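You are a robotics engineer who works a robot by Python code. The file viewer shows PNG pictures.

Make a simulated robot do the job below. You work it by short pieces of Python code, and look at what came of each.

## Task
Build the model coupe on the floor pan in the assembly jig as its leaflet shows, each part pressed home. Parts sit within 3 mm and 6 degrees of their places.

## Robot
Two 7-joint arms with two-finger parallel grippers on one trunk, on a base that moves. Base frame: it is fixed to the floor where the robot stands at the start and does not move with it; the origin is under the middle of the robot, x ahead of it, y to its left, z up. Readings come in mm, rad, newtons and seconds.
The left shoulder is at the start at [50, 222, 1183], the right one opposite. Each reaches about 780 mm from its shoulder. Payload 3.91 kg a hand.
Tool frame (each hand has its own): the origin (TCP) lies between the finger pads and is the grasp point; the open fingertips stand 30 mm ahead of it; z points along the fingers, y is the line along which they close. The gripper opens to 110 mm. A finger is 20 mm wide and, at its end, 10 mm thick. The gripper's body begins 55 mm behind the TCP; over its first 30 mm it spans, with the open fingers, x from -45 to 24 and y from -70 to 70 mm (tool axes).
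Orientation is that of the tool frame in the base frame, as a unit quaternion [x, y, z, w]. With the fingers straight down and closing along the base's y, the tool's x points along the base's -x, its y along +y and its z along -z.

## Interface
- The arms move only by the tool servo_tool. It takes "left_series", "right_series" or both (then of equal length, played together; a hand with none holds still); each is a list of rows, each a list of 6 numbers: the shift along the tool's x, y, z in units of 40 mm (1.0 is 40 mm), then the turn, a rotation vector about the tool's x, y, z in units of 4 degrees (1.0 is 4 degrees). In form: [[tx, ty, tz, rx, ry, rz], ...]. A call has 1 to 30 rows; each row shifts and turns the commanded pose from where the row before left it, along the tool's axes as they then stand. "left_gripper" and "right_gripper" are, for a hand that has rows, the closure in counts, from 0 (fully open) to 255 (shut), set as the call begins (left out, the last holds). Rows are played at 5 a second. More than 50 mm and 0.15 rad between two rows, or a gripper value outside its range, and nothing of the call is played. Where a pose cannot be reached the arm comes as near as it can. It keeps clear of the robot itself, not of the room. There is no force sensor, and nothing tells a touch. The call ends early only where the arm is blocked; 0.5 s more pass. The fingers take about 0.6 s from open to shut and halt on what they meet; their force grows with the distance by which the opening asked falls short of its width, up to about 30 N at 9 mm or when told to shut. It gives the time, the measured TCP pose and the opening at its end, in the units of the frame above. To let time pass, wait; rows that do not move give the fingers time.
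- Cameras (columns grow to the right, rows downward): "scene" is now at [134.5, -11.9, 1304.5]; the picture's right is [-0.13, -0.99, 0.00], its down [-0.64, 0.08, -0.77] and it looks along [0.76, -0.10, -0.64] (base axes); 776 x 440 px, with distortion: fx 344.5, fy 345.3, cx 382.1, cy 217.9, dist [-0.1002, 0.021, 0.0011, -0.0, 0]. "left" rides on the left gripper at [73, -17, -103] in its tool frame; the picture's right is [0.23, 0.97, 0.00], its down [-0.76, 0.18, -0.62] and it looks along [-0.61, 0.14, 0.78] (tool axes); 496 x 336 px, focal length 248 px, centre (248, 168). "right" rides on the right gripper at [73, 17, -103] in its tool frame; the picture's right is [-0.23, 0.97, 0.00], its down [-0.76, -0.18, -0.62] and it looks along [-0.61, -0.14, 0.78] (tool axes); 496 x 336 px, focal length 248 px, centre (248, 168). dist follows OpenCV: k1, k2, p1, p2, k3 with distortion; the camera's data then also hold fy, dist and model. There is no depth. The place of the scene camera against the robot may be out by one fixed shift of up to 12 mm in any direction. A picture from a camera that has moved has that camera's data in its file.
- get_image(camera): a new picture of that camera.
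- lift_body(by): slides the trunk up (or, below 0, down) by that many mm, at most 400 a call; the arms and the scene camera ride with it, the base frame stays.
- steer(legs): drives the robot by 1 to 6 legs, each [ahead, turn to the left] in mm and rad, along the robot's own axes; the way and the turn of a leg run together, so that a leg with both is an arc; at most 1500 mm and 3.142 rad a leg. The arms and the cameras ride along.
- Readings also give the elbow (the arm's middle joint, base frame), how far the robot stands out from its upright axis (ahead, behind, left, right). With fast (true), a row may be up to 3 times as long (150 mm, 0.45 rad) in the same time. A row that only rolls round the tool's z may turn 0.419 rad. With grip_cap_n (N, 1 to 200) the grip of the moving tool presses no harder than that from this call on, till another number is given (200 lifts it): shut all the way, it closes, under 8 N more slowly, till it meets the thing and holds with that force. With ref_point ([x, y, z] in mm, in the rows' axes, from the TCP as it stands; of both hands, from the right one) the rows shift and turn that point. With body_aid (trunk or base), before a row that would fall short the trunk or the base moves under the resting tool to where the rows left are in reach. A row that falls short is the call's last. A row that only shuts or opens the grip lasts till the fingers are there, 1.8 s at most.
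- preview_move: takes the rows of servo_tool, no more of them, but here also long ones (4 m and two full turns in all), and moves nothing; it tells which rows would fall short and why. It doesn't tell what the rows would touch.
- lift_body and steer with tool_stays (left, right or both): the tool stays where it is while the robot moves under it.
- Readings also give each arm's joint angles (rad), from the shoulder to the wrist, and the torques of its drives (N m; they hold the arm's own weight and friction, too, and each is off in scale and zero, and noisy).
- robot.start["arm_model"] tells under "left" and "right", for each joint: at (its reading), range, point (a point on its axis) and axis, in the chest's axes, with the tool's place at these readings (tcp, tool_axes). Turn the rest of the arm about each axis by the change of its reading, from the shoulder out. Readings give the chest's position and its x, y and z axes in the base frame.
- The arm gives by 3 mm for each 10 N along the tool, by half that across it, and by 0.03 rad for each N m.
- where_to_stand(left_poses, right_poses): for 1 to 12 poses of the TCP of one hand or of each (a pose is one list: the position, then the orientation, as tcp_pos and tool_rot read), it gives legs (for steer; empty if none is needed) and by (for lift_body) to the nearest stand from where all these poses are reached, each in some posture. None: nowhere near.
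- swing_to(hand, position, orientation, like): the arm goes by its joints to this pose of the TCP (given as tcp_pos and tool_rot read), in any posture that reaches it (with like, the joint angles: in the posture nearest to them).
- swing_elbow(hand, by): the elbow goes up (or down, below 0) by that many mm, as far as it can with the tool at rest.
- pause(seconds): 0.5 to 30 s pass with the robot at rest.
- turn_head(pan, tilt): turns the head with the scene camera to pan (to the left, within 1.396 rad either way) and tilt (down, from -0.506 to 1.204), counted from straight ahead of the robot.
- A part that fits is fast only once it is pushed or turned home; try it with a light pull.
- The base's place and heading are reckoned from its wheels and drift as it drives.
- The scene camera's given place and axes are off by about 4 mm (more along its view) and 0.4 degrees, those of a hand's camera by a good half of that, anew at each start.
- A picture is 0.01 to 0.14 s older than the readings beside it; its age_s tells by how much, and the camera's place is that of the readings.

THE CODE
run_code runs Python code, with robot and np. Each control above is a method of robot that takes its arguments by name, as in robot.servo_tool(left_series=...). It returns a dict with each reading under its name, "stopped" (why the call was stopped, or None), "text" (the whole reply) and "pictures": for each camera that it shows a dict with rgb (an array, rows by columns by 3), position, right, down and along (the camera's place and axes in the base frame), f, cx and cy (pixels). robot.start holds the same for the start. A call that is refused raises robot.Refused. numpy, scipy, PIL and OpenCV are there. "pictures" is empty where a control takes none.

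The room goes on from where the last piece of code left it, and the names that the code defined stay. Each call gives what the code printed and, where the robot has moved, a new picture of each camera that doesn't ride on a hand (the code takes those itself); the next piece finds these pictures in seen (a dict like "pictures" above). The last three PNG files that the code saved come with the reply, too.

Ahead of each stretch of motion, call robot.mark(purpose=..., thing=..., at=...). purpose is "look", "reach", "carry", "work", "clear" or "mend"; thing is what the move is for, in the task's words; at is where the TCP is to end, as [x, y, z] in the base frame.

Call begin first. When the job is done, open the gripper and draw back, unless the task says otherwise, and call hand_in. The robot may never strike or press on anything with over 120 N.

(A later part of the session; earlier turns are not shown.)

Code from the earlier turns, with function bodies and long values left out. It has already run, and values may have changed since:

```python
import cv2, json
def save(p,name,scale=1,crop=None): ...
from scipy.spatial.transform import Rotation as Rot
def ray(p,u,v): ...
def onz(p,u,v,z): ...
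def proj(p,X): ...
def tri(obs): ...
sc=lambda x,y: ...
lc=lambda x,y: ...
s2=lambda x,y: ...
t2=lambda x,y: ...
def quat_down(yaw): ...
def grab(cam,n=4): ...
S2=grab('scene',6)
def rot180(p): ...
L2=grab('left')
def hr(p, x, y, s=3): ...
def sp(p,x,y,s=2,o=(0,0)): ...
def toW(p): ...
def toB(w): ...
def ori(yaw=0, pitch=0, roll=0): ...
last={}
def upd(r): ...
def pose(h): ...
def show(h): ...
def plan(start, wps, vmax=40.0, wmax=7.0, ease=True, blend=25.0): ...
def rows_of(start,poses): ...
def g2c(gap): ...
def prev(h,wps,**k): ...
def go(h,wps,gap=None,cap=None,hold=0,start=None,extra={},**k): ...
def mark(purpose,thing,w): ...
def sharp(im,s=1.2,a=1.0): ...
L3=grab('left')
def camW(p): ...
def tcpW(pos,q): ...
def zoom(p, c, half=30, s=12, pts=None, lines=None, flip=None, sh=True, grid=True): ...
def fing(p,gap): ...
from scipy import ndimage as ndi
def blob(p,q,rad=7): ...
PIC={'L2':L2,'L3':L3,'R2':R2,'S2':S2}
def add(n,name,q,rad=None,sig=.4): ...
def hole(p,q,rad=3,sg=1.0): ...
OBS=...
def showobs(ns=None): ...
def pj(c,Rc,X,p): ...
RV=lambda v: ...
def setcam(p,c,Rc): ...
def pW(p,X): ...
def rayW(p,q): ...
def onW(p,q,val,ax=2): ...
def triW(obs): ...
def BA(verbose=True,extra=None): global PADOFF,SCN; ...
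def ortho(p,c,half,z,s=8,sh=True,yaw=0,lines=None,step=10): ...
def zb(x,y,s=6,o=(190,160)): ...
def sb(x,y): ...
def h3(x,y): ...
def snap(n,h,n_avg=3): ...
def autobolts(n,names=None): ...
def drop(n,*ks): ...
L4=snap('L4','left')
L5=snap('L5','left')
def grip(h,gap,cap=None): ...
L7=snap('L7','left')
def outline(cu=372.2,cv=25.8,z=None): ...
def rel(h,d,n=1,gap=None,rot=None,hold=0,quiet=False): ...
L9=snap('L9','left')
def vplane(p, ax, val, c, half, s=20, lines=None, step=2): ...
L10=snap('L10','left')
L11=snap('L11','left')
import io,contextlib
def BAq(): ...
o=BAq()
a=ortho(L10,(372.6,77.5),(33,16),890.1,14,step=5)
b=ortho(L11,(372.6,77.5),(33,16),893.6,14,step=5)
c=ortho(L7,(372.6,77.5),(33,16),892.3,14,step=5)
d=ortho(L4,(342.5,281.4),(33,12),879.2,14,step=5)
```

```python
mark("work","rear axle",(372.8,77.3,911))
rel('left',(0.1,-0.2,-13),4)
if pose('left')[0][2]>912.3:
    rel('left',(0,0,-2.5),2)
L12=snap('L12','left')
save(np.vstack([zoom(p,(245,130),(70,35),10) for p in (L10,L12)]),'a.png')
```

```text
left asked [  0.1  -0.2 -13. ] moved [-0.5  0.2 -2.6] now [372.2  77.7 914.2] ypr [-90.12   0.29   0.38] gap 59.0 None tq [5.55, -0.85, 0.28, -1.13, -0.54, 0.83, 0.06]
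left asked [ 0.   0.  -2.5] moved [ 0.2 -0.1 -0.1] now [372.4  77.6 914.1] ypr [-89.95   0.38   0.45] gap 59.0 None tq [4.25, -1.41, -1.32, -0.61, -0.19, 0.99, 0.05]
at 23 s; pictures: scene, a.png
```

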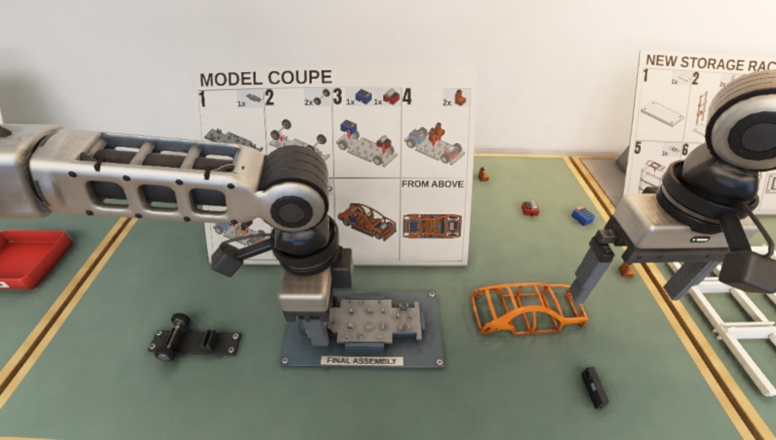

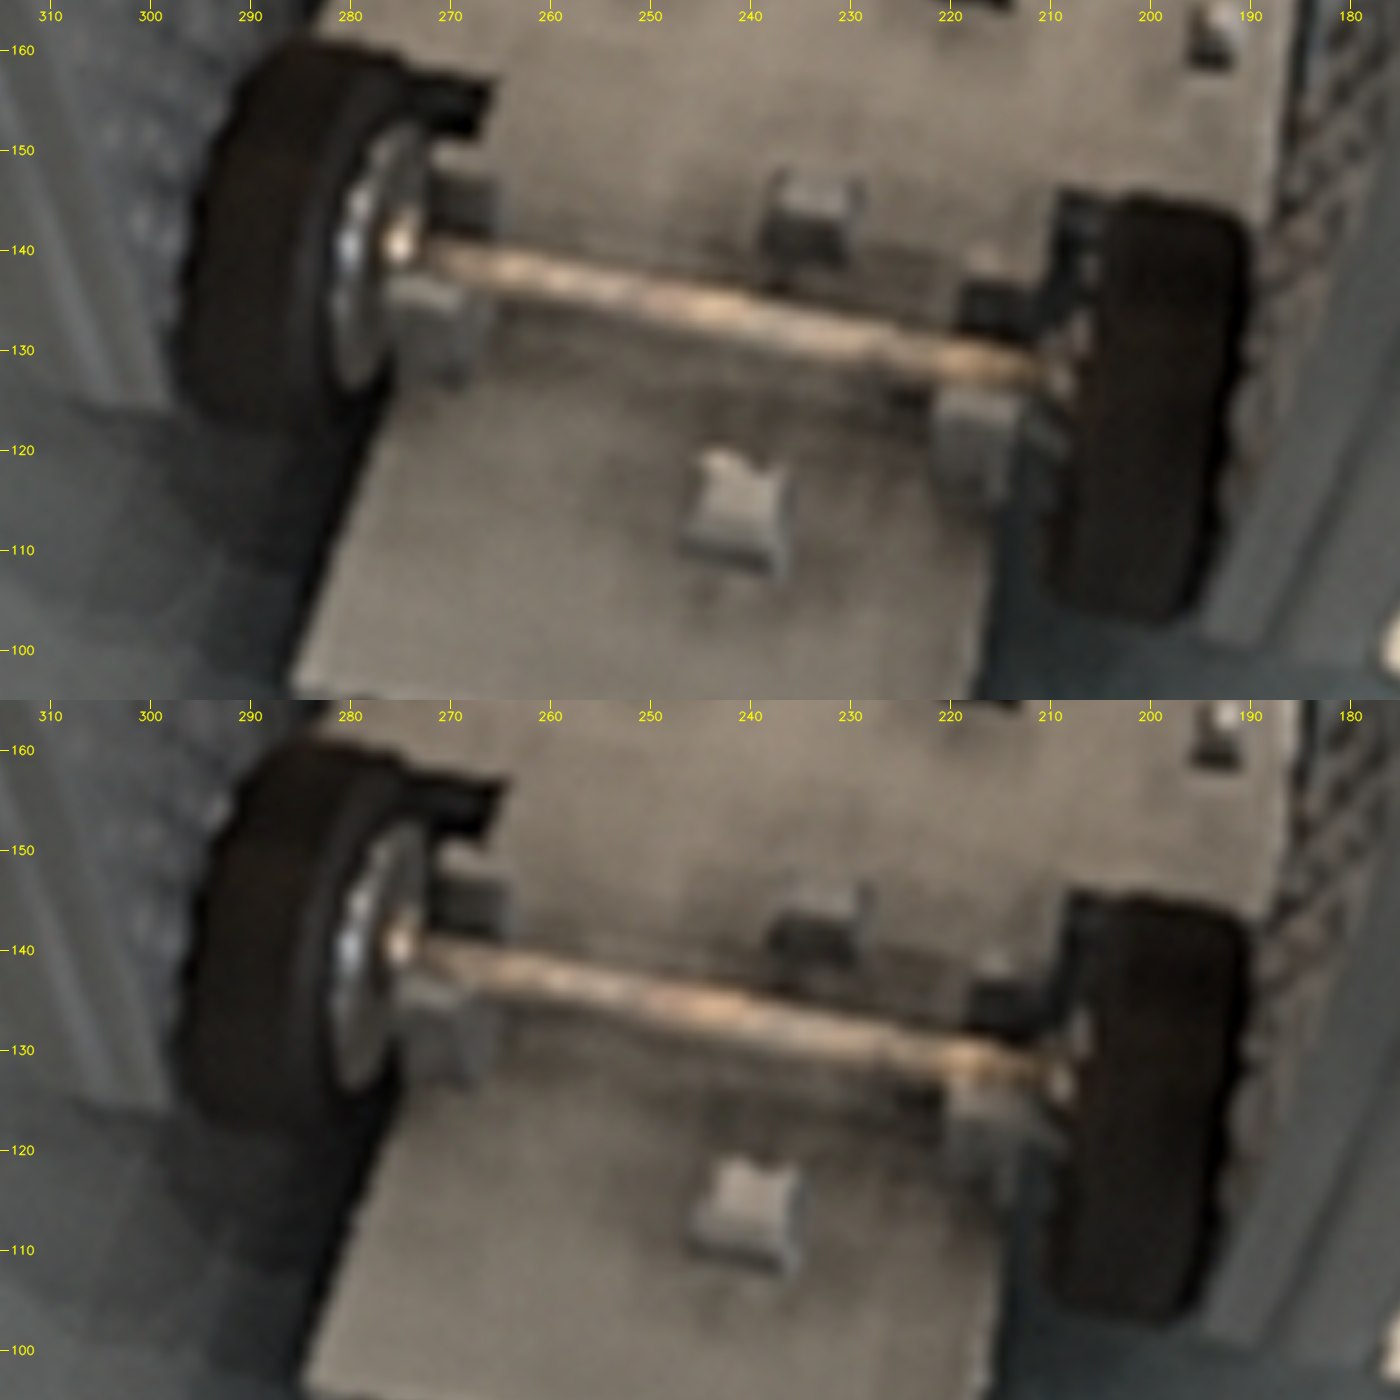

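```python
def s2p(x,y): return np.array(sp(S2,x,y,5,(190,60))[1:])
pts=[triW([(S2,s2p(417,997)),(L2,h3(598,697)),(L3,h3(563,374))]),triW([(S2,s2p(729,1000)),(L2,h3(766,738)),(L3,h3(828,418))]),triW([(S2,s2p(1049,1003)),(L2,h3(945,778)),(L3,h3(1124,467))]),
triW([(S2,s2p(392,588)),(L2,h3(608,489))]),triW([(S2,s2p(718,587)),(L2,h3(799,527))]),triW([(S2,s2p(1054,587)),(L2,h3(1005,567))])]
for p in pts: print(p)
Q=np.array([p[0] for p in pts]); LB=Q[:3].mean(0); LU=Q[3:].mean(0)-LB; LU[1]=0; LU/=np.linalg.norm(LU); print(LB,LU)
def leaf(p,v0,v1,h0,h1,s=10):
    H,W=int((h1-h0)*s),int((v0-v1)*s); yy,xx=np.mgrid[:H,:W]
    X=np.array([LB[0],0,LB[2]])+np.outer(h1-yy.ravel()/s,LU)+np.outer(v0-xx.ravel()/s,[0,1,0])
    q=pW(p,X).astype(np.float32).reshape(H,W,2); return cv2.remap(sharp(p['rgb']),q[...,0],q[...,1],cv2.INTER_CUBIC)
save(np.vstack([np.hstack([leaf(L7,150,70,5,65),leaf(L11,150,70,5,65)]),np.hstack([leaf(L4,260,180,5,65),leaf(L5,260,180,5,65)])]),'a.png')
```

```text
(array([482.87 , 174.422, 874.049]), [0.33, 0.23, 0.11])
(array([482.192,  73.448, 874.702]), [0.55, 0.63, 0.15])
(array([484.878, -27.825, 871.526]), [0.58, 0.33, 0.4])
(array([550.421, 175.138, 985.848]), [0.92, 0.92])
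(array([549.695,  73.839, 986.218]), [0.1, 0.1])
(array([549.63 , -27.434, 986.468]), [0.19, 0.19])
[483.313  73.348 873.426] [0.509 0.    0.861]
at 23 s; pictures: a.png
```

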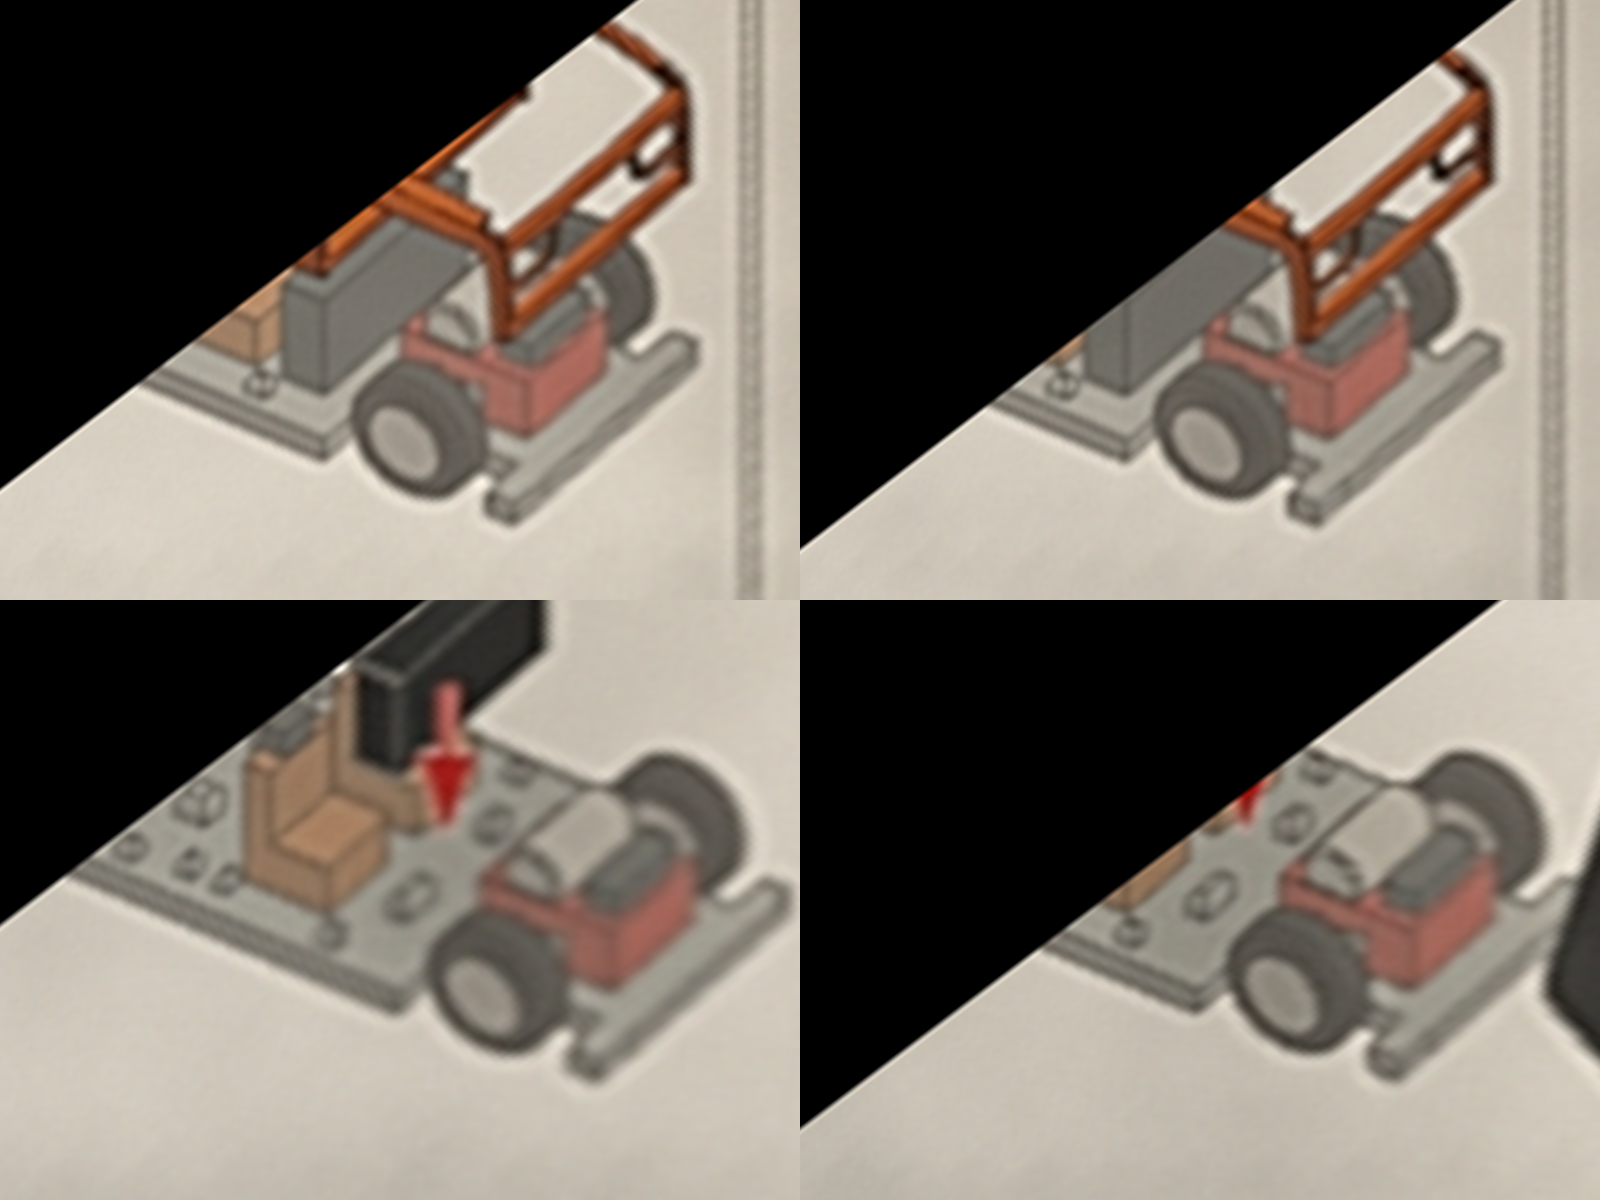

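```python
AM=robot.start['arm_model']
def fk(h,q):
    m=AM[h]; P=np.array(m['point']);A=np.array(m['axis']);t=np.array(m['tcp']);T=np.array(m['tool_axes'])
    P=P.copy();A=A.copy()
    for i in range(7):
        R=Rot.from_rotvec(A[i]*(q[i]-m['at'][i])); o=P[i].copy()
        P[i+1:]=R.apply(P[i+1:]-o)+o if i<6 else P[i+1:]
        if i<6: A[i+1:]=R.apply(A[i+1:])
        t=R.apply(t-o)+o; T=R.apply(T)
    return P,A,t,T
def force(h,tq0,tq=None,q=None):
    q=q or last[h+'_joint angles']; tq=tq or last[h+'_joint torques']
    P,A,t,T=fk(h,q); x=t+T[2]*23
    J=np.array([np.cross(A[i],(x-P[i])/1000) for i in range(7)])
    w=1/np.array([.5,.4,.4,.4,.2,.1,.1]); d=-(np.array(tq)-np.array(tq0))
    F=np.linalg.lstsq(J*w[:,None],d*w,rcond=None)[0]; return F.round(1),(J@F-d).round(2)
free=[13.52,0.64,4.8,0.57,0.03,0.03,0.1]
for tq in ([12.54,0.43,4.07,-0.15,-0.14,0.21,0.17],[10.13,0.16,3.01,-0.6,-0.28,0.37,0.1],[6.86,-0.46,1.03,-0.42,-0.02,0.74,0.06],[5.55,-0.85,0.28,-1.13,-0.54,0.83,0.06],[4.25,-1.41,-1.32,-0.61,-0.19,0.99,0.05]): print(force('left',free,tq))
print(last['chest position'],last['trunk travel left (down, up)'])
autobolts('L5',['rBR','rFR']); autobolts('L12',['jBL','jFL']); o=BAq(); print('\n'.join([l for l in o if l.startswith(('cost','j')) or 'dpose' in l]))
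save(np.hstack([ortho(p,(342.5,231.4),(33,16),879.2,11,step=5) for p in (L3,L4,L5,S2)]),'a.png')
```

```text
(array([-1.3,  0.8,  4.1]), array([-0.04, -0.16,  0.05, -0.26,  0.07, -0.01,  0.07]))
(array([-1.9,  1.7, 10.3]), array([-0.61, -0.27,  0.48, -0.39,  0.03, -0.05, -0.  ]))
(array([-1. ,  3.6, 18.9]), array([-0.83, -0.16,  0.64, -0.42,  0.04, -0.05, -0.04]))
(array([-2.8,  4.1, 23.7]), array([-1.14, -0.68,  0.86, -0.42, -0.12, -0.11, -0.04]))
(array([-1.3,  5. , 27.9]), array([-0.63, -0.75,  0.48, -0.34, -0.11, -0.1 , -0.05]))
[337.4, -237.8, 1184.2] [-425.0, 57.0]
rBR [ 0.04 -0.1 ]; rFR [-0.05 -0.15]; 
jBL [ 0.43 -0.32]; jFL [-0.76 -0.68]; 
cost 10.071811899127688 mountL [ 1.36  1.32 -1.04 -0.02  0.17 -0.09] mountR [ 1.48  1.1   1.26  0.04 -0.06 -0.03] pad 1.94 scene [-1.94 -0.98 -3.94 -0.16  0.12  0.2 ]
   L10 dpose [-0.08  0.35  0.05  0.01  0.02 -0.02]
   L11 dpose [-0.48 -0.04 -0.    0.03 -0.   -0.03]
   L12 dpose [ 0.14 -0.21 -0.31 -0.   -0.03  0.  ]
   L2 dpose [-0.11 -0.09  0.03  0.03  0.04  0.04]
   L3 dpose [ 0.39  0.16 -0.05 -0.01 -0.02 -0.02]
   L4 dpose [ 0.2   0.14  0.09 -0.02 -0.   -0.02]
   L5 dpose [ 0.01 -0.06  0.04 -0.   -0.   -0.  ]
   L6 dpose [ 0.01 -0.03  0.03 -0.   -0.   -0.  ]
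   L7 dpose [ 0.   -0.49  0.14 -0.   -0.02  0.01]
   L8 dpose [-0.13  0.29 -0.01  0.01  0.01 -0.01]
   R2 dpose [ 0.04 -0.05 -0.02  0.01 -0.    0.01]
   S2 dpose [-0.12 -0.06 -0.24 -0.02  0.02  0.03]
jBL [424.84 125.07 867.61] [0.28 0.33 0.64]
jBR [424.35 -73.52 867.61] [0.53 0.56 0.64]
jFL [320.41 125.29 867.59] [0.25 0.34 0.63]
at 23 s; pictures: a.png
```

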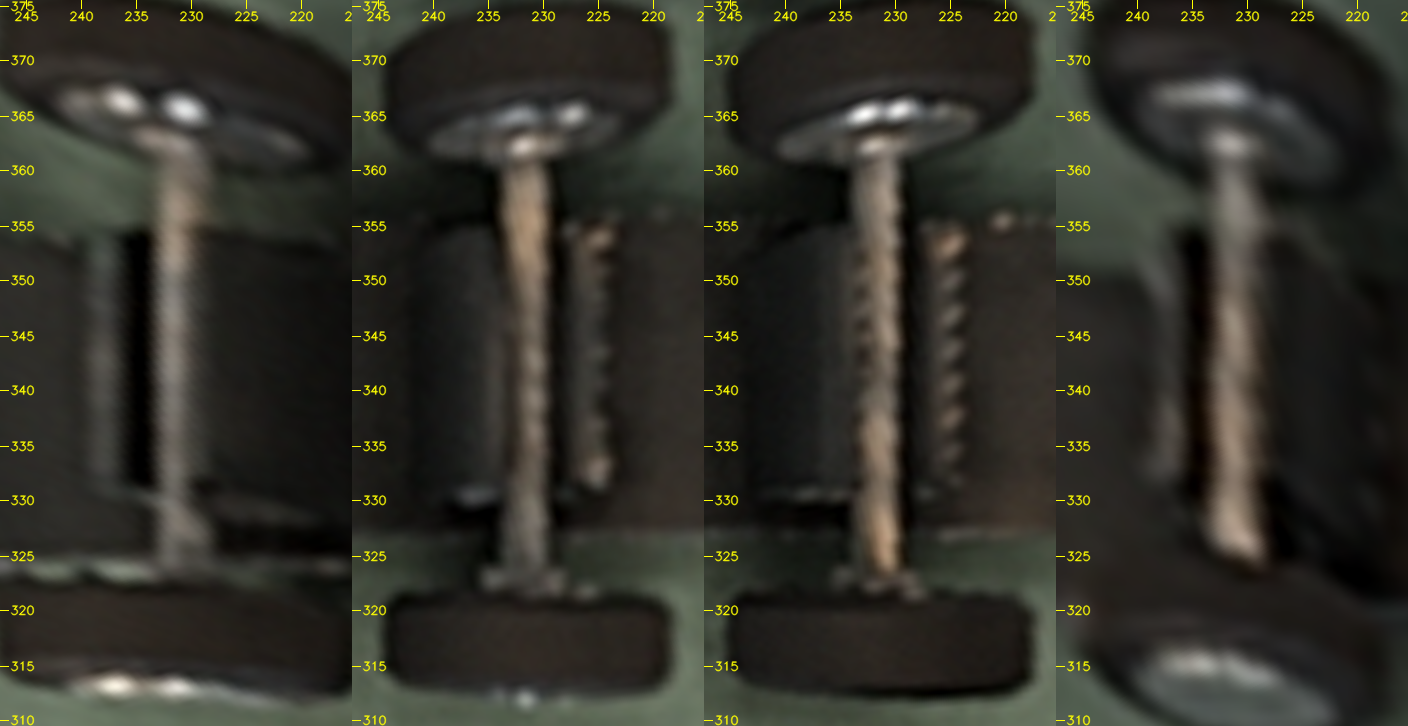

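```python
def prof(p,a,b,z,w=3.0):
    # edge between plan points a,b on plane z; gives offset along left normal of steepest change
    a=np.array(a,float);b=np.array(b,float);d=(b-a)/np.linalg.norm(b-a);n=np.array([-d[1],d[0]])
    ss=np.arange(-w,w+.01,.1); ts=np.linspace(0,1,25)
    X=(a+ts[:,None,None]*(b-a)+ss[None,:,None]*n).reshape(-1,2); q=pW(p,np.c_[X,np.full(len(X),z)])
    g=p['rgb'].astype(float)[...,0]; v=ndi.map_coordinates(g,[q[:,1],q[:,0]],order=3).reshape(len(ts),-1).mean(0)
    gr=np.abs(np.gradient(v)); k=gr.argmax(); ww=np.clip(gr-gr[k]*.6,0,None); lab,_=ndi.label(ww>0); ww*=lab==lab[k]
    return (a+b)/2+n*(ww@ss/ww.sum())
E={'rear':((360,102.5),(386,102.5),1),'archFar':((392.5,59),(395,59),1),'archNear':((351.5,59),(353,59),1),'sillFar':((404.7,8),(404.7,50),0),'sillNear':((340.6,8),(340.6,50),0),'narrowFar':((391.8,88),(391.8,100),0),'narrowNear':((354,88),(354,100),0),'sillFront':((342,-13),(352,-13),1),'front':((350,-51),(395,-51),1)}
for k,(a,b,ax) in E.items():
    s=''
    for n in ('L3','S2','L7','L8','L10','L11','L12'):
        p=PIC[n]; e=prof(p,a,b,882.3)[ax]; c=p['W'][0]; s+=' %s %.2f(%.2f)'%(n,e,(c[ax]-e)/(c[2]-882.3))
    print(k,s)
def ticks(im,st=50):
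    im=im.copy()
    for x in range(0,im.shape[1],st): cv2.line(im,(x,0),(x,8),(0,0,255),1); cv2.putText(im,str(x),(x-12,20),0,.35,(0,0,255),1,cv2.LINE_AA)
    for y in range(0,im.shape[0],st): cv2.line(im,(0,y),(8,y),(0,0,255),1); cv2.putText(im,str(y),(10,y+4),0,.35,(0,0,255),1,cv2.LINE_AA)
    return im
save(np.mean([leaf(PIC[n],130,76,9,47,26) for n in ('L7','L11')],0).astype(np.uint8),'a.png')
```

```text
rear  L3 102.41(-0.24) S2 101.99(-0.25) L7 101.97(0.35) L8 101.74(0.37) L10 101.68(0.38) L11 101.46(0.37) L12 101.25(0.38)
archFar  L3 59.26(-0.00) S2 59.33(-0.15) L7 58.24(0.66) L8 58.20(0.70) L10 58.19(0.70) L11 57.93(0.68) L12 57.61(0.70)
archNear  L3 59.09(-0.00) S2 59.10(-0.15) L7 58.02(0.66) L8 58.11(0.70) L10 58.02(0.70) L11 57.67(0.69) L12 57.35(0.70)
sillFar  L3 405.15(-0.63) S2 404.27(-0.66) L7 405.13(-0.33) L8 405.22(-0.36) L10 405.28(-0.36) L11 404.87(-0.35) L12 405.01(-0.36)
sillNear  L3 340.28(-0.27) S2 340.77(-0.51) L7 339.91(0.12) L8 340.00(0.13) L10 340.05(0.12) L11 339.64(0.12) L12 339.54(0.12)
narrowFar  L3 391.88(-0.56) S2 391.52(-0.63) L7 391.55(-0.23) L8 391.63(-0.26) L10 391.66(-0.26) L11 390.84(-0.25) L12 391.09(-0.26)
narrowNear  L3 353.07(-0.34) S2 352.05(-0.54) L7 353.70(0.03) L8 353.82(0.02) L10 353.95(0.02) L11 352.97(0.03) L12 353.08(0.02)
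sillFront  L3 -12.78(0.40) S2 -12.57(0.03) L7 -10.23(1.13) L8 -12.87(1.22) L10 -10.10(1.21) L11 -10.18(1.18) L12 -15.26(1.24)
front  L3 -51.01(0.61) S2 -50.67(0.12) L7 -48.57(1.40) L8 -49.10(1.49) L10 -48.39(1.49) L11 -48.14(1.45) L12 -53.53(1.53)
at 23 s; pictures: a.png
```

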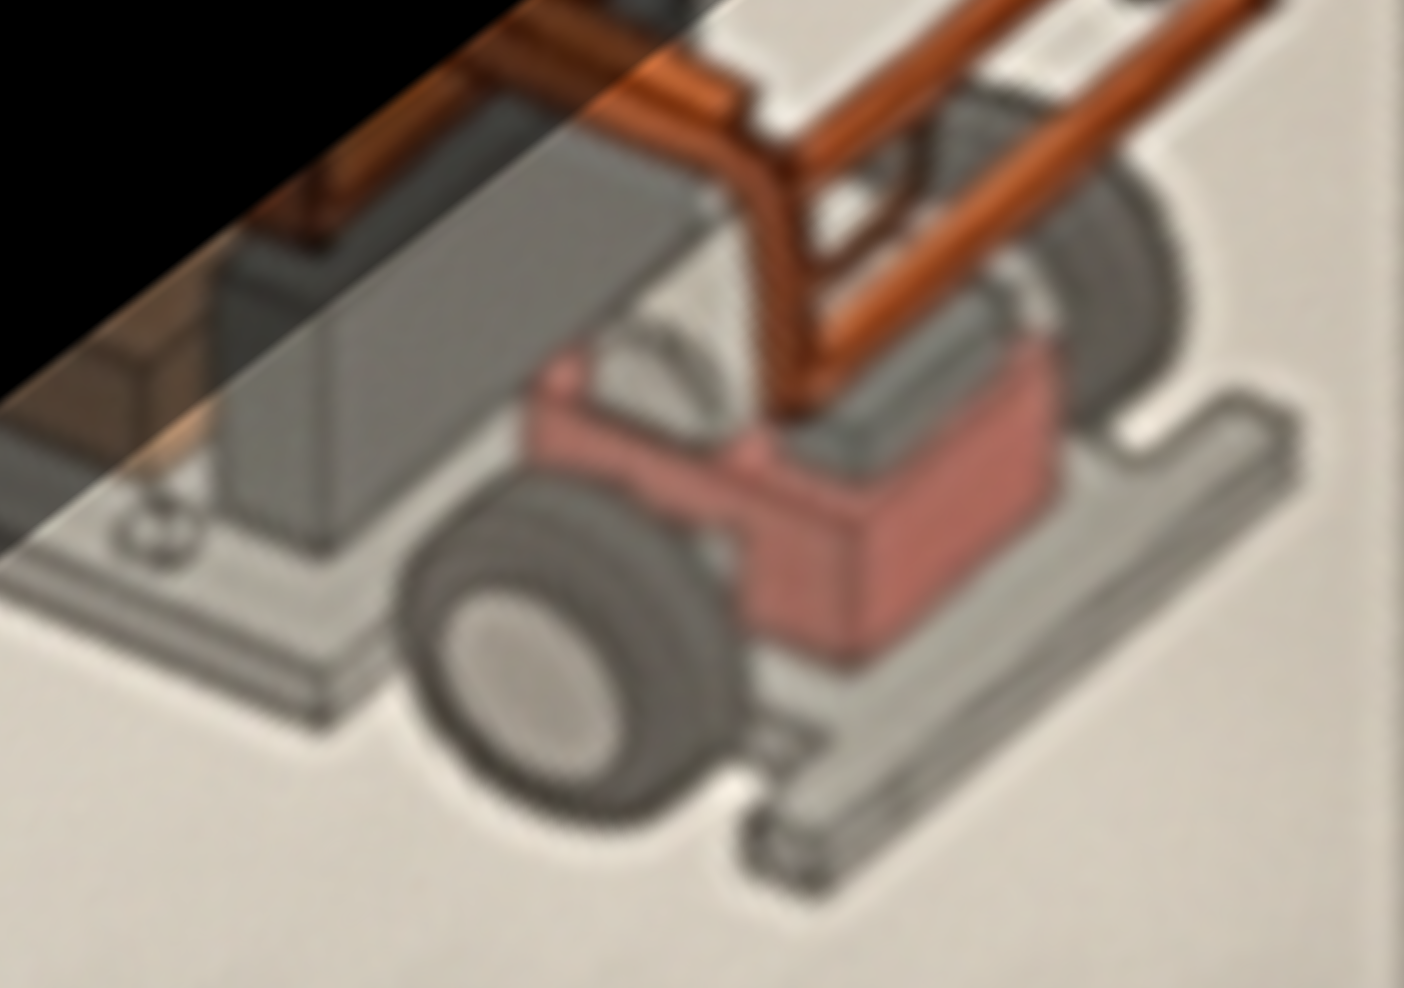

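```python
ZP=883.3
def shift(p,q,box):
    x0,y0,x1,y1=box; f=lambda p:cv2.GaussianBlur(p['rgb'].astype(np.float32).mean(2),(0,0),.8)
    a,b=f(p),f(q); T=a[y0:y1,x0:x1]; m=12
    r=cv2.matchTemplate(b[max(y0-m,0):y1+m,max(x0-m,0):x1+m],T,cv2.TM_CCOEFF_NORMED); _,_,_,l=cv2.minMaxLoc(r)
    M=np.array([[1,0,max(x0-m,0)+l[0]],[0,1,max(y0-m,0)+l[1]]],np.float32)
    try: _,M=cv2.findTransformECC(T,b,M,cv2.MOTION_TRANSLATION,(3,50,1e-5),None,1)
    except Exception as e: print('ecc fail')
    return (M[:,2]-[x0,y0]).round(2)
rel('left',(0.3,0,14.3),3)
L13=snap('L13','left')
box=(215,75,290,105)
for n in ('L8','L9','L10','L11','L13'): print(n,shift(L12,PIC[n],box),shift(L12,PIC[n],(225,126,262,140)))
print(force('left',free))
save(np.vstack([zoom(p,(245,130),(70,35),10) for p in (L12,L13)]),'a.png')
```

```text
left asked [ 0.3  0.  14.3] moved [-0.9  0.4  1.5] now [371.4  78.  915.6] ypr [-89.95   0.16  -0.02] gap 59.0 None tq [13.53, 0.04, 4.77, 0.16, -0.02, 0.08, 0.09]
L8 [1.08 0.24] [0.56 0.11]
L9 [0.89 0.29] [0.75 0.17]
L10 [0.89 0.26] [0.35 0.06]
L11 [ 0.54 -1.94] [ 0.33 -0.29]
L13 [ 1.59 -0.85] [ 0.72 -0.03]
(array([-0.4,  0.4,  0.5]), array([ 0.07, -0.53, -0.03, -0.31,  0.02, -0.04, -0.01]))
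at 24 s; pictures: scene, a.png
```

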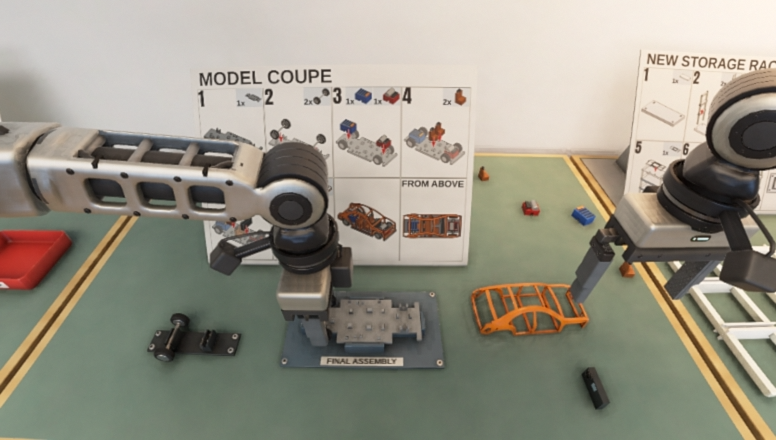

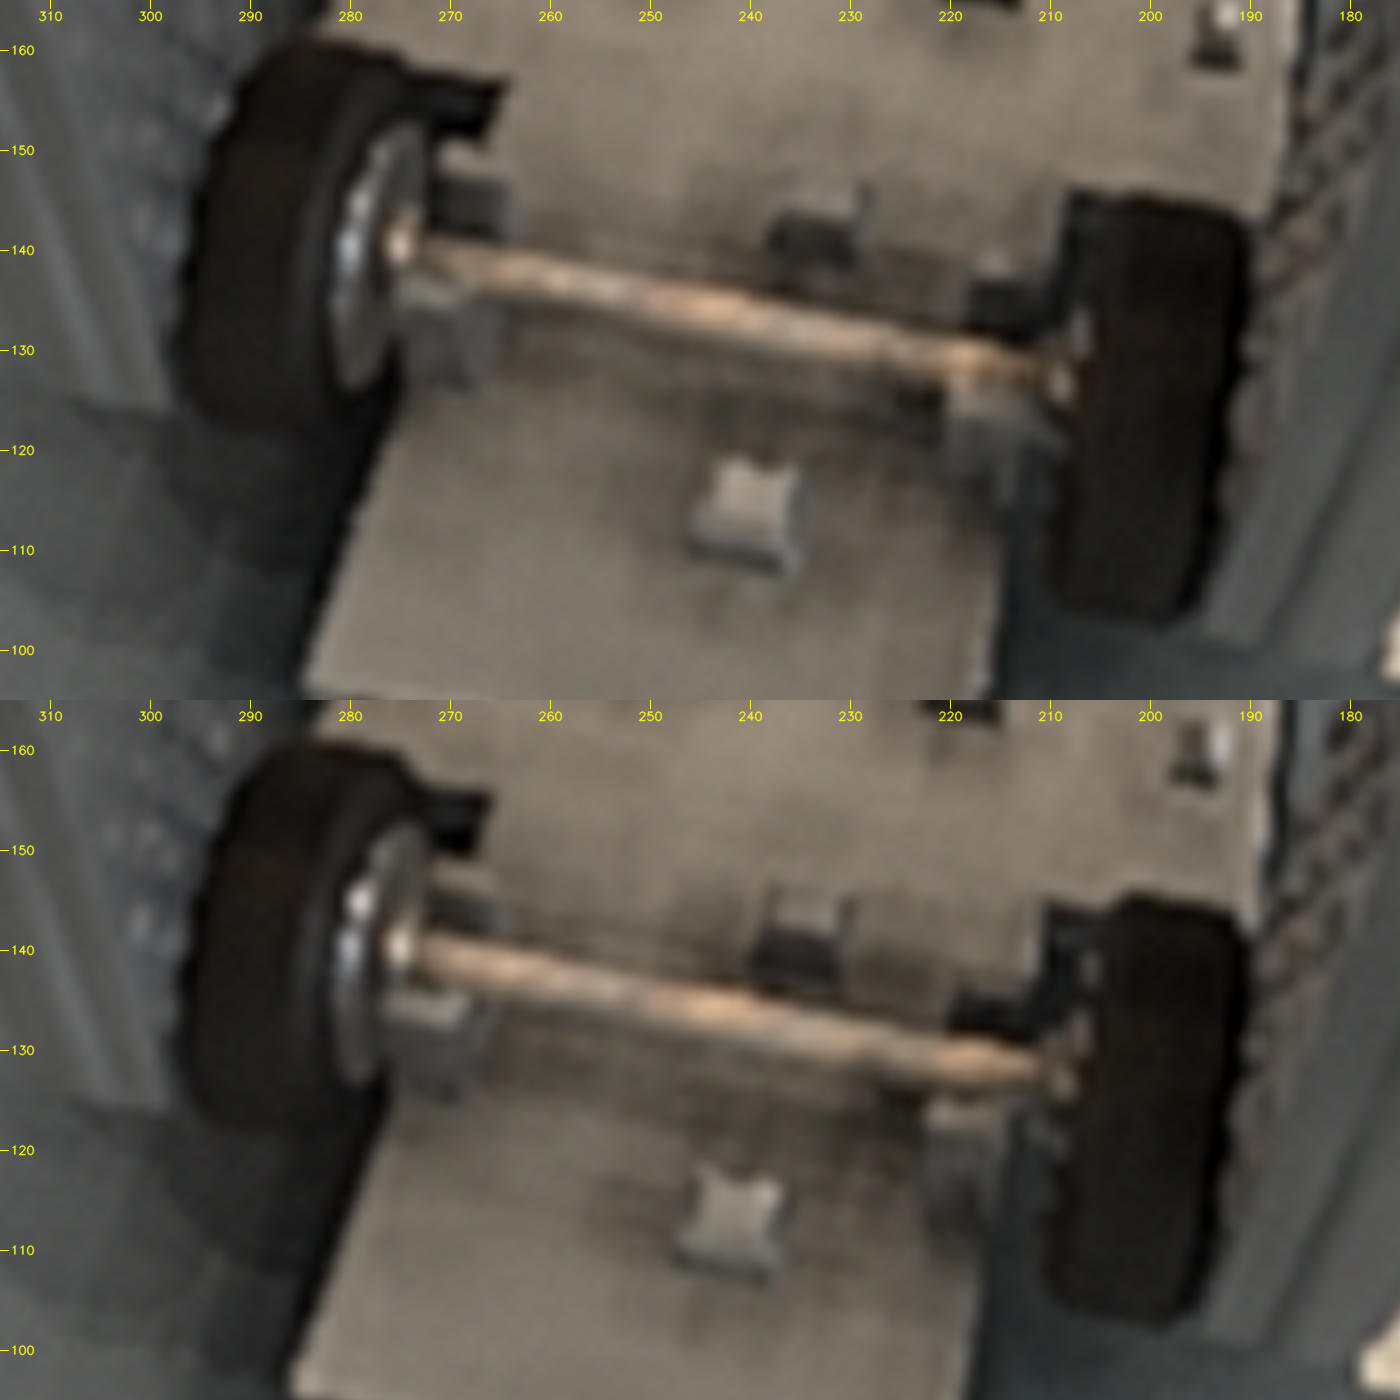

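```python
mark("mend","rear axle",(372.3,77.5,924))
rel('left',(0.6,-0.4,8.5),2)
L14=snap('L14','left')
autobolts('L13',['jBL','jFL']); autobolts('L14',['jBL','jFL']); o=BAq(); print('\n'.join([l for l in o if l.startswith(('cost','j')) or 'dpose' in l]))
for k,(a,b,ax) in E.items():
    if 'ront' in k: continue
    print(k,' '.join('%s %.2f'%(n,prof(PIC[n],a,b,ZP)[ax]) for n in ('L3','L7','L8','L10','L11','L12','L13','L14')))
save(zoom(L14,(245,130),(70,40),10),'a.png'); save(showobs(['L8','L10','L11','L12','L13','L14']),'b.png')
```

```text
left asked [ 0.6 -0.4  8.5] moved [ 2.9 -0.6  9. ] now [374.4  77.4 924.6] ypr [-89.95   0.25   0.05] gap 59.0 None tq [13.77, 0.81, 4.92, 0.2, 0.01, 0.01, 0.09]
jBL [-0.29 -1.55]; jFL [-0.83 -1.42]; 
jBL [2.1  0.32]; jFL [2.4  0.16]; 
cost 14.859030755827071 mountL [ 1.27  1.32 -0.93 -0.02  0.17 -0.1 ] mountR [ 1.44  1.07  1.36  0.04 -0.05 -0.02] pad 1.89 scene [-1.85 -0.98 -4.06 -0.16  0.11  0.2 ]
   L10 dpose [-0.04  0.45  0.04  0.    0.02 -0.02]
   L11 dpose [-0.43  0.05 -0.02  0.03  0.   -0.03]
   L12 dpose [ 0.19 -0.12 -0.32 -0.01 -0.02  0.  ]
   L13 dpose [ 0.43 -0.46  0.12 -0.03 -0.01  0.04]
   L14 dpose [-1.06 -0.06 -0.04  0.05 -0.01 -0.04]
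   L2 dpose [-0.11 -0.08  0.03  0.02  0.04  0.04]
   L3 dpose [ 0.39  0.18 -0.04 -0.01 -0.02 -0.02]
   L4 dpose [ 0.21  0.16  0.07 -0.02  0.   -0.02]
   L5 dpose [ 0.02 -0.05  0.04 -0.   -0.   -0.  ]
   L6 dpose [ 0.03 -0.02  0.02 -0.   -0.   -0.  ]
   L7 dpose [ 0.05 -0.4   0.13 -0.01 -0.01  0.  ]
   L8 dpose [-0.08  0.39 -0.02  0.01  0.02 -0.01]
   R2 dpose [ 0.04 -0.05 -0.02  0.01 -0.    0.01]
   S2 dpose [-0.11 -0.06 -0.25 -0.02  0.02  0.03]
jBL [424.89 125.13 867.51] [0.28 0.32 0.64]
jBR [424.44 -73.46 867.5 ] [0.53 0.56 0.64]
jFL [320.47 125.31 867.48] [0.24 0.33 0.63]
rear L3 102.18 L7 102.40 L8 102.18 L10 102.14 L11 101.91 L12 101.71 L13 101.83 L14 101.78
archFar L3 59.33 L7 59.01 L8 59.01 L10 59.00 L11 58.74 L12 58.43 L13 58.60 L14 58.59
archNear L3 59.10 L7 58.79 L8 58.94 L10 58.84 L11 58.47 L12 58.17 L13 58.39 L14 58.37
sillFar L3 404.52 L7 404.83 L8 404.88 L10 404.93 L11 404.55 L12 404.67 L13 404.60 L14 404.95
sillNear L3 340.05 L7 340.13 L8 340.21 L10 340.26 L11 339.86 L12 339.75 L13 339.83 L14 340.45
narrowFar L3 391.33 L7 391.35 L8 391.39 L10 391.42 L11 390.62 L12 390.86 L13 390.82 L14 391.18
narrowNear L3 352.75 L7 353.79 L8 353.91 L10 354.03 L11 353.06 L12 353.16 L13 353.28 L14 353.72
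at 25 s; pictures: scene, a.png, b.png
```

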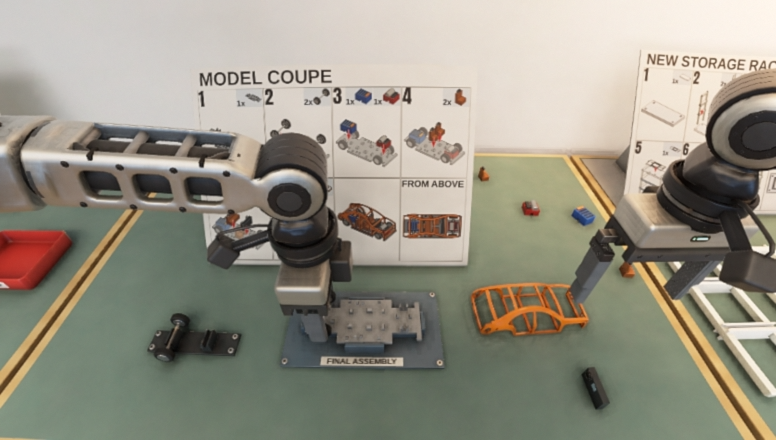

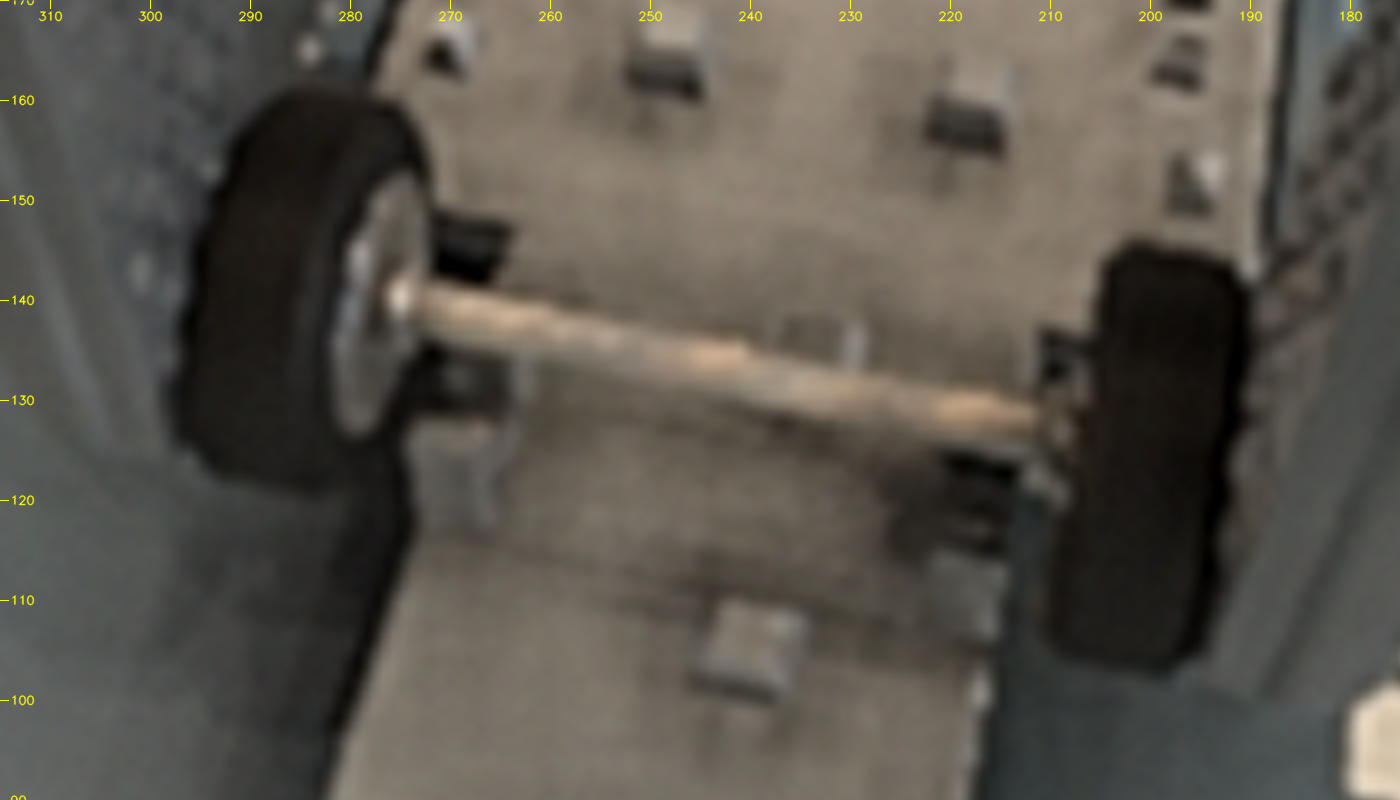

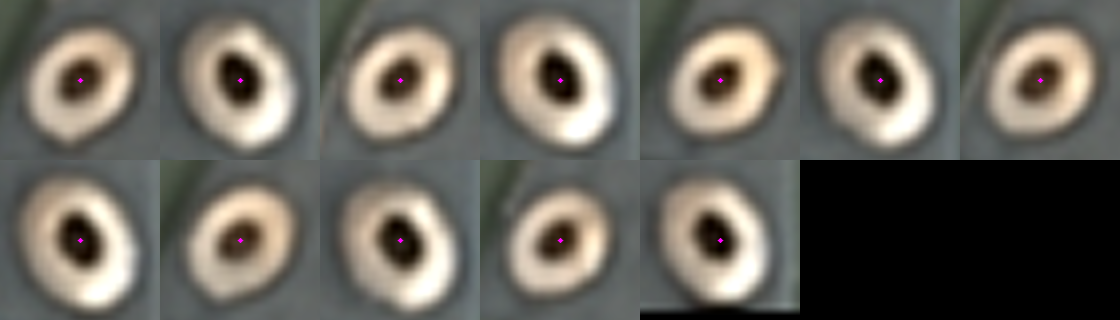

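```python
mark("work","rear axle",(372.4,77.2,913))
p,R=pose('left')
rows=[(R.inv().apply(d)/40).tolist()+[0,0,0] for d in ([-.8,-.2,-3],[0,0,-5],[0,0,-4],[0,0,-4],[0,0,-4],[0,0,-4],[0,0,-3.5],[0,0,0],[0,0,0])]
upd(robot.servo_tool(left_series=rows)); show('left'); print(force('left',free))
L15=snap('L15','left')
print(shift(L12,L15,box),shift(L12,L15,(225,126,262,140)))
save(np.vstack([zoom(p,(245,130),(70,35),10) for p in (L12,L15)]),'a.png')
```

```text
left W [371.803  78.21  913.4  ] yaw -90.03 pitch 0.20 roll 0.30 gap 59.0 stopped None t 26.8 q [1.513, 0.518, -1.785, 1.937, 1.433, -1.356, -0.143] elb [ 314.498  353.192 1162.   ]
(array([-4. ,  6.3, 34.3]), array([-0.37, -0.67,  0.28, -0.19, -0.12, -0.08,  0.02]))
[0.61 0.07] [0.18 0.15]
at 27 s; pictures: scene, a.png
```

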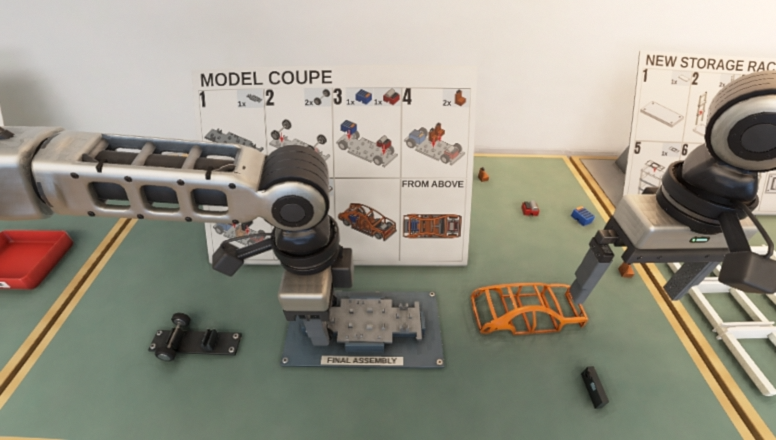

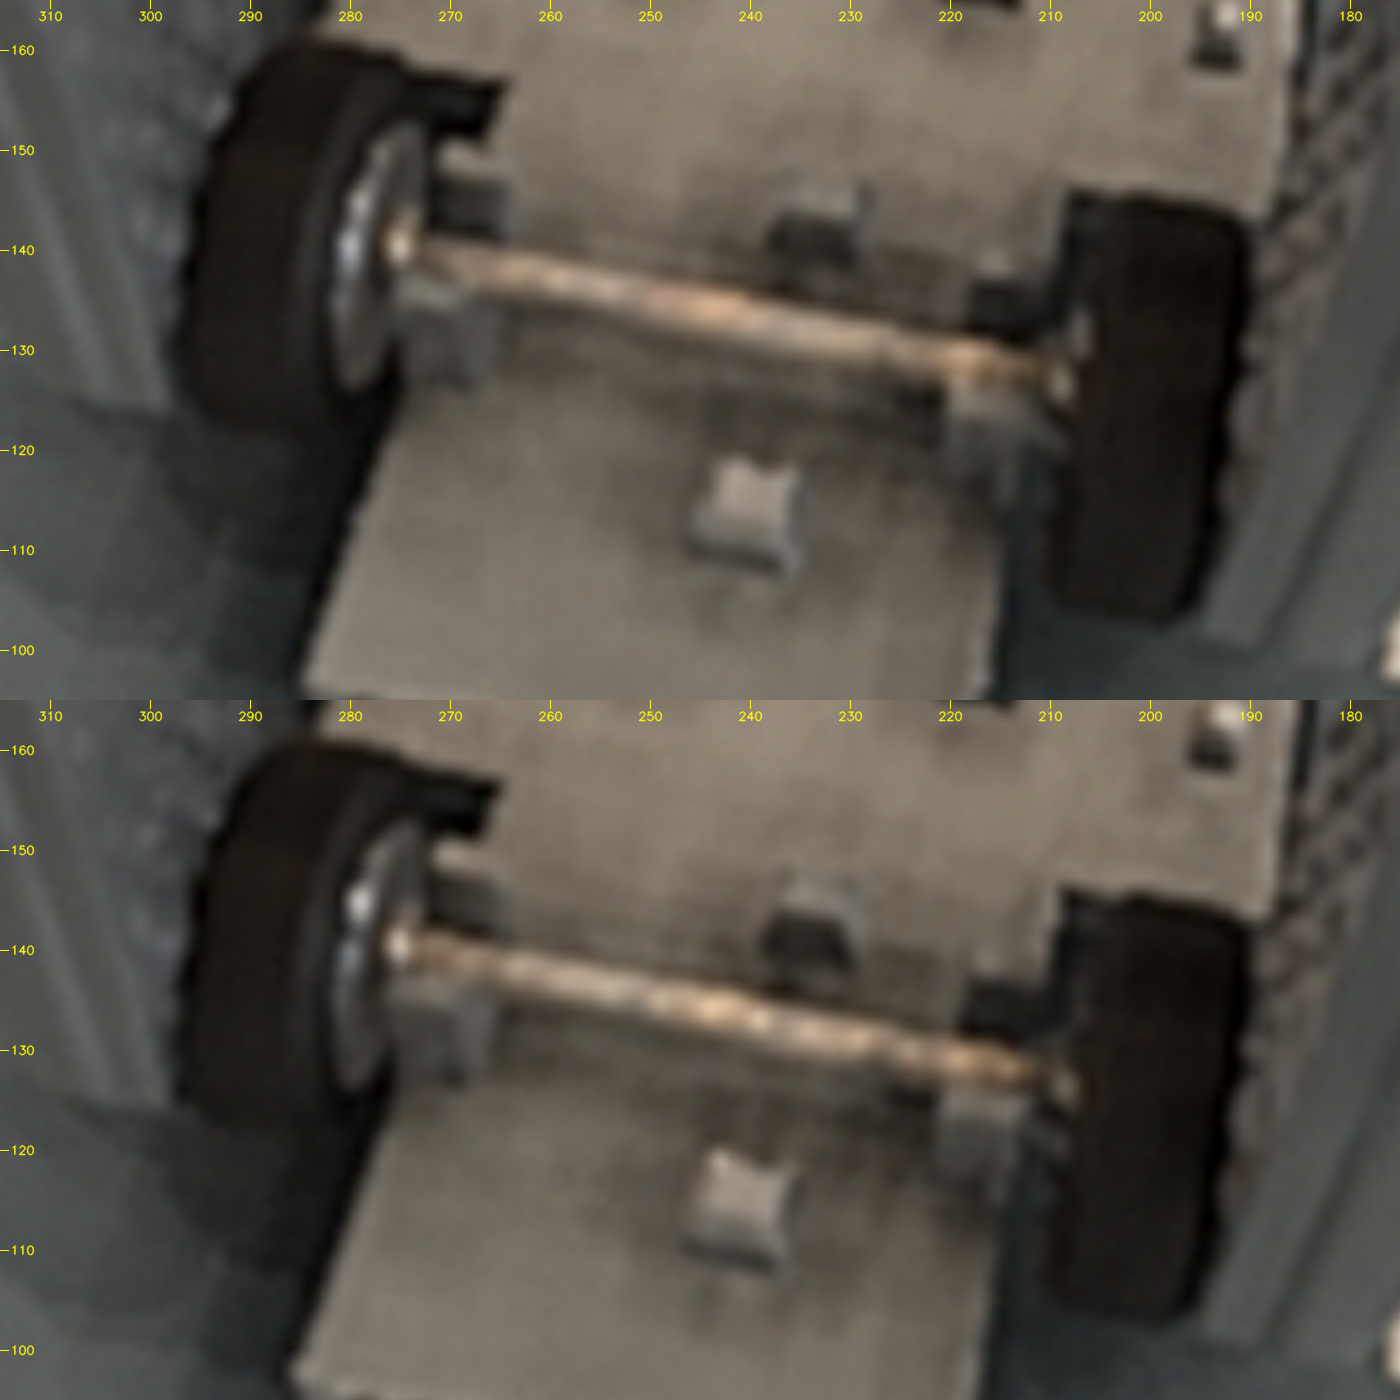

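```python
rel('left',(0,0,18.4),4)
L16=snap('L16','left'); print(force('left',free))
print(shift(L15,L16,box),shift(L15,L16,(225,126,262,140)))
for k in ('jBL','jFL'):
    q=[o[2] for o in OBS if o[0]=='L12' and o[1]==k][0]; b=(int(q[0])-8,max(int(q[1])-8,0),int(q[0])+9,int(q[1])+9); print(k,shift(L15,L16,b))
save(np.vstack([zoom(p,(245,130),(70,35),10) for p in (L15,L16)]),'a.png')
```

```text
left asked [ 0.   0.  18.4] moved [-0.3 -2.6  2. ] now [371.5  75.6 915.4] ypr [-90.11   0.32  -0.04] gap 59.0 None tq [14.12, -0.28, 5.42, 0.25, 0.17, 0.24, 0.11]
(array([ 0. ,  1.2, -1.4]), array([ 0.15, -0.52, -0.07, -0.48,  0.1 , -0.04,  0.01]))
[ 1.13 -0.44] [ 0.26 -0.04]
jBL [0.73 0.29]
jFL [3.35 0.59]
at 28 s; pictures: scene, a.png
```

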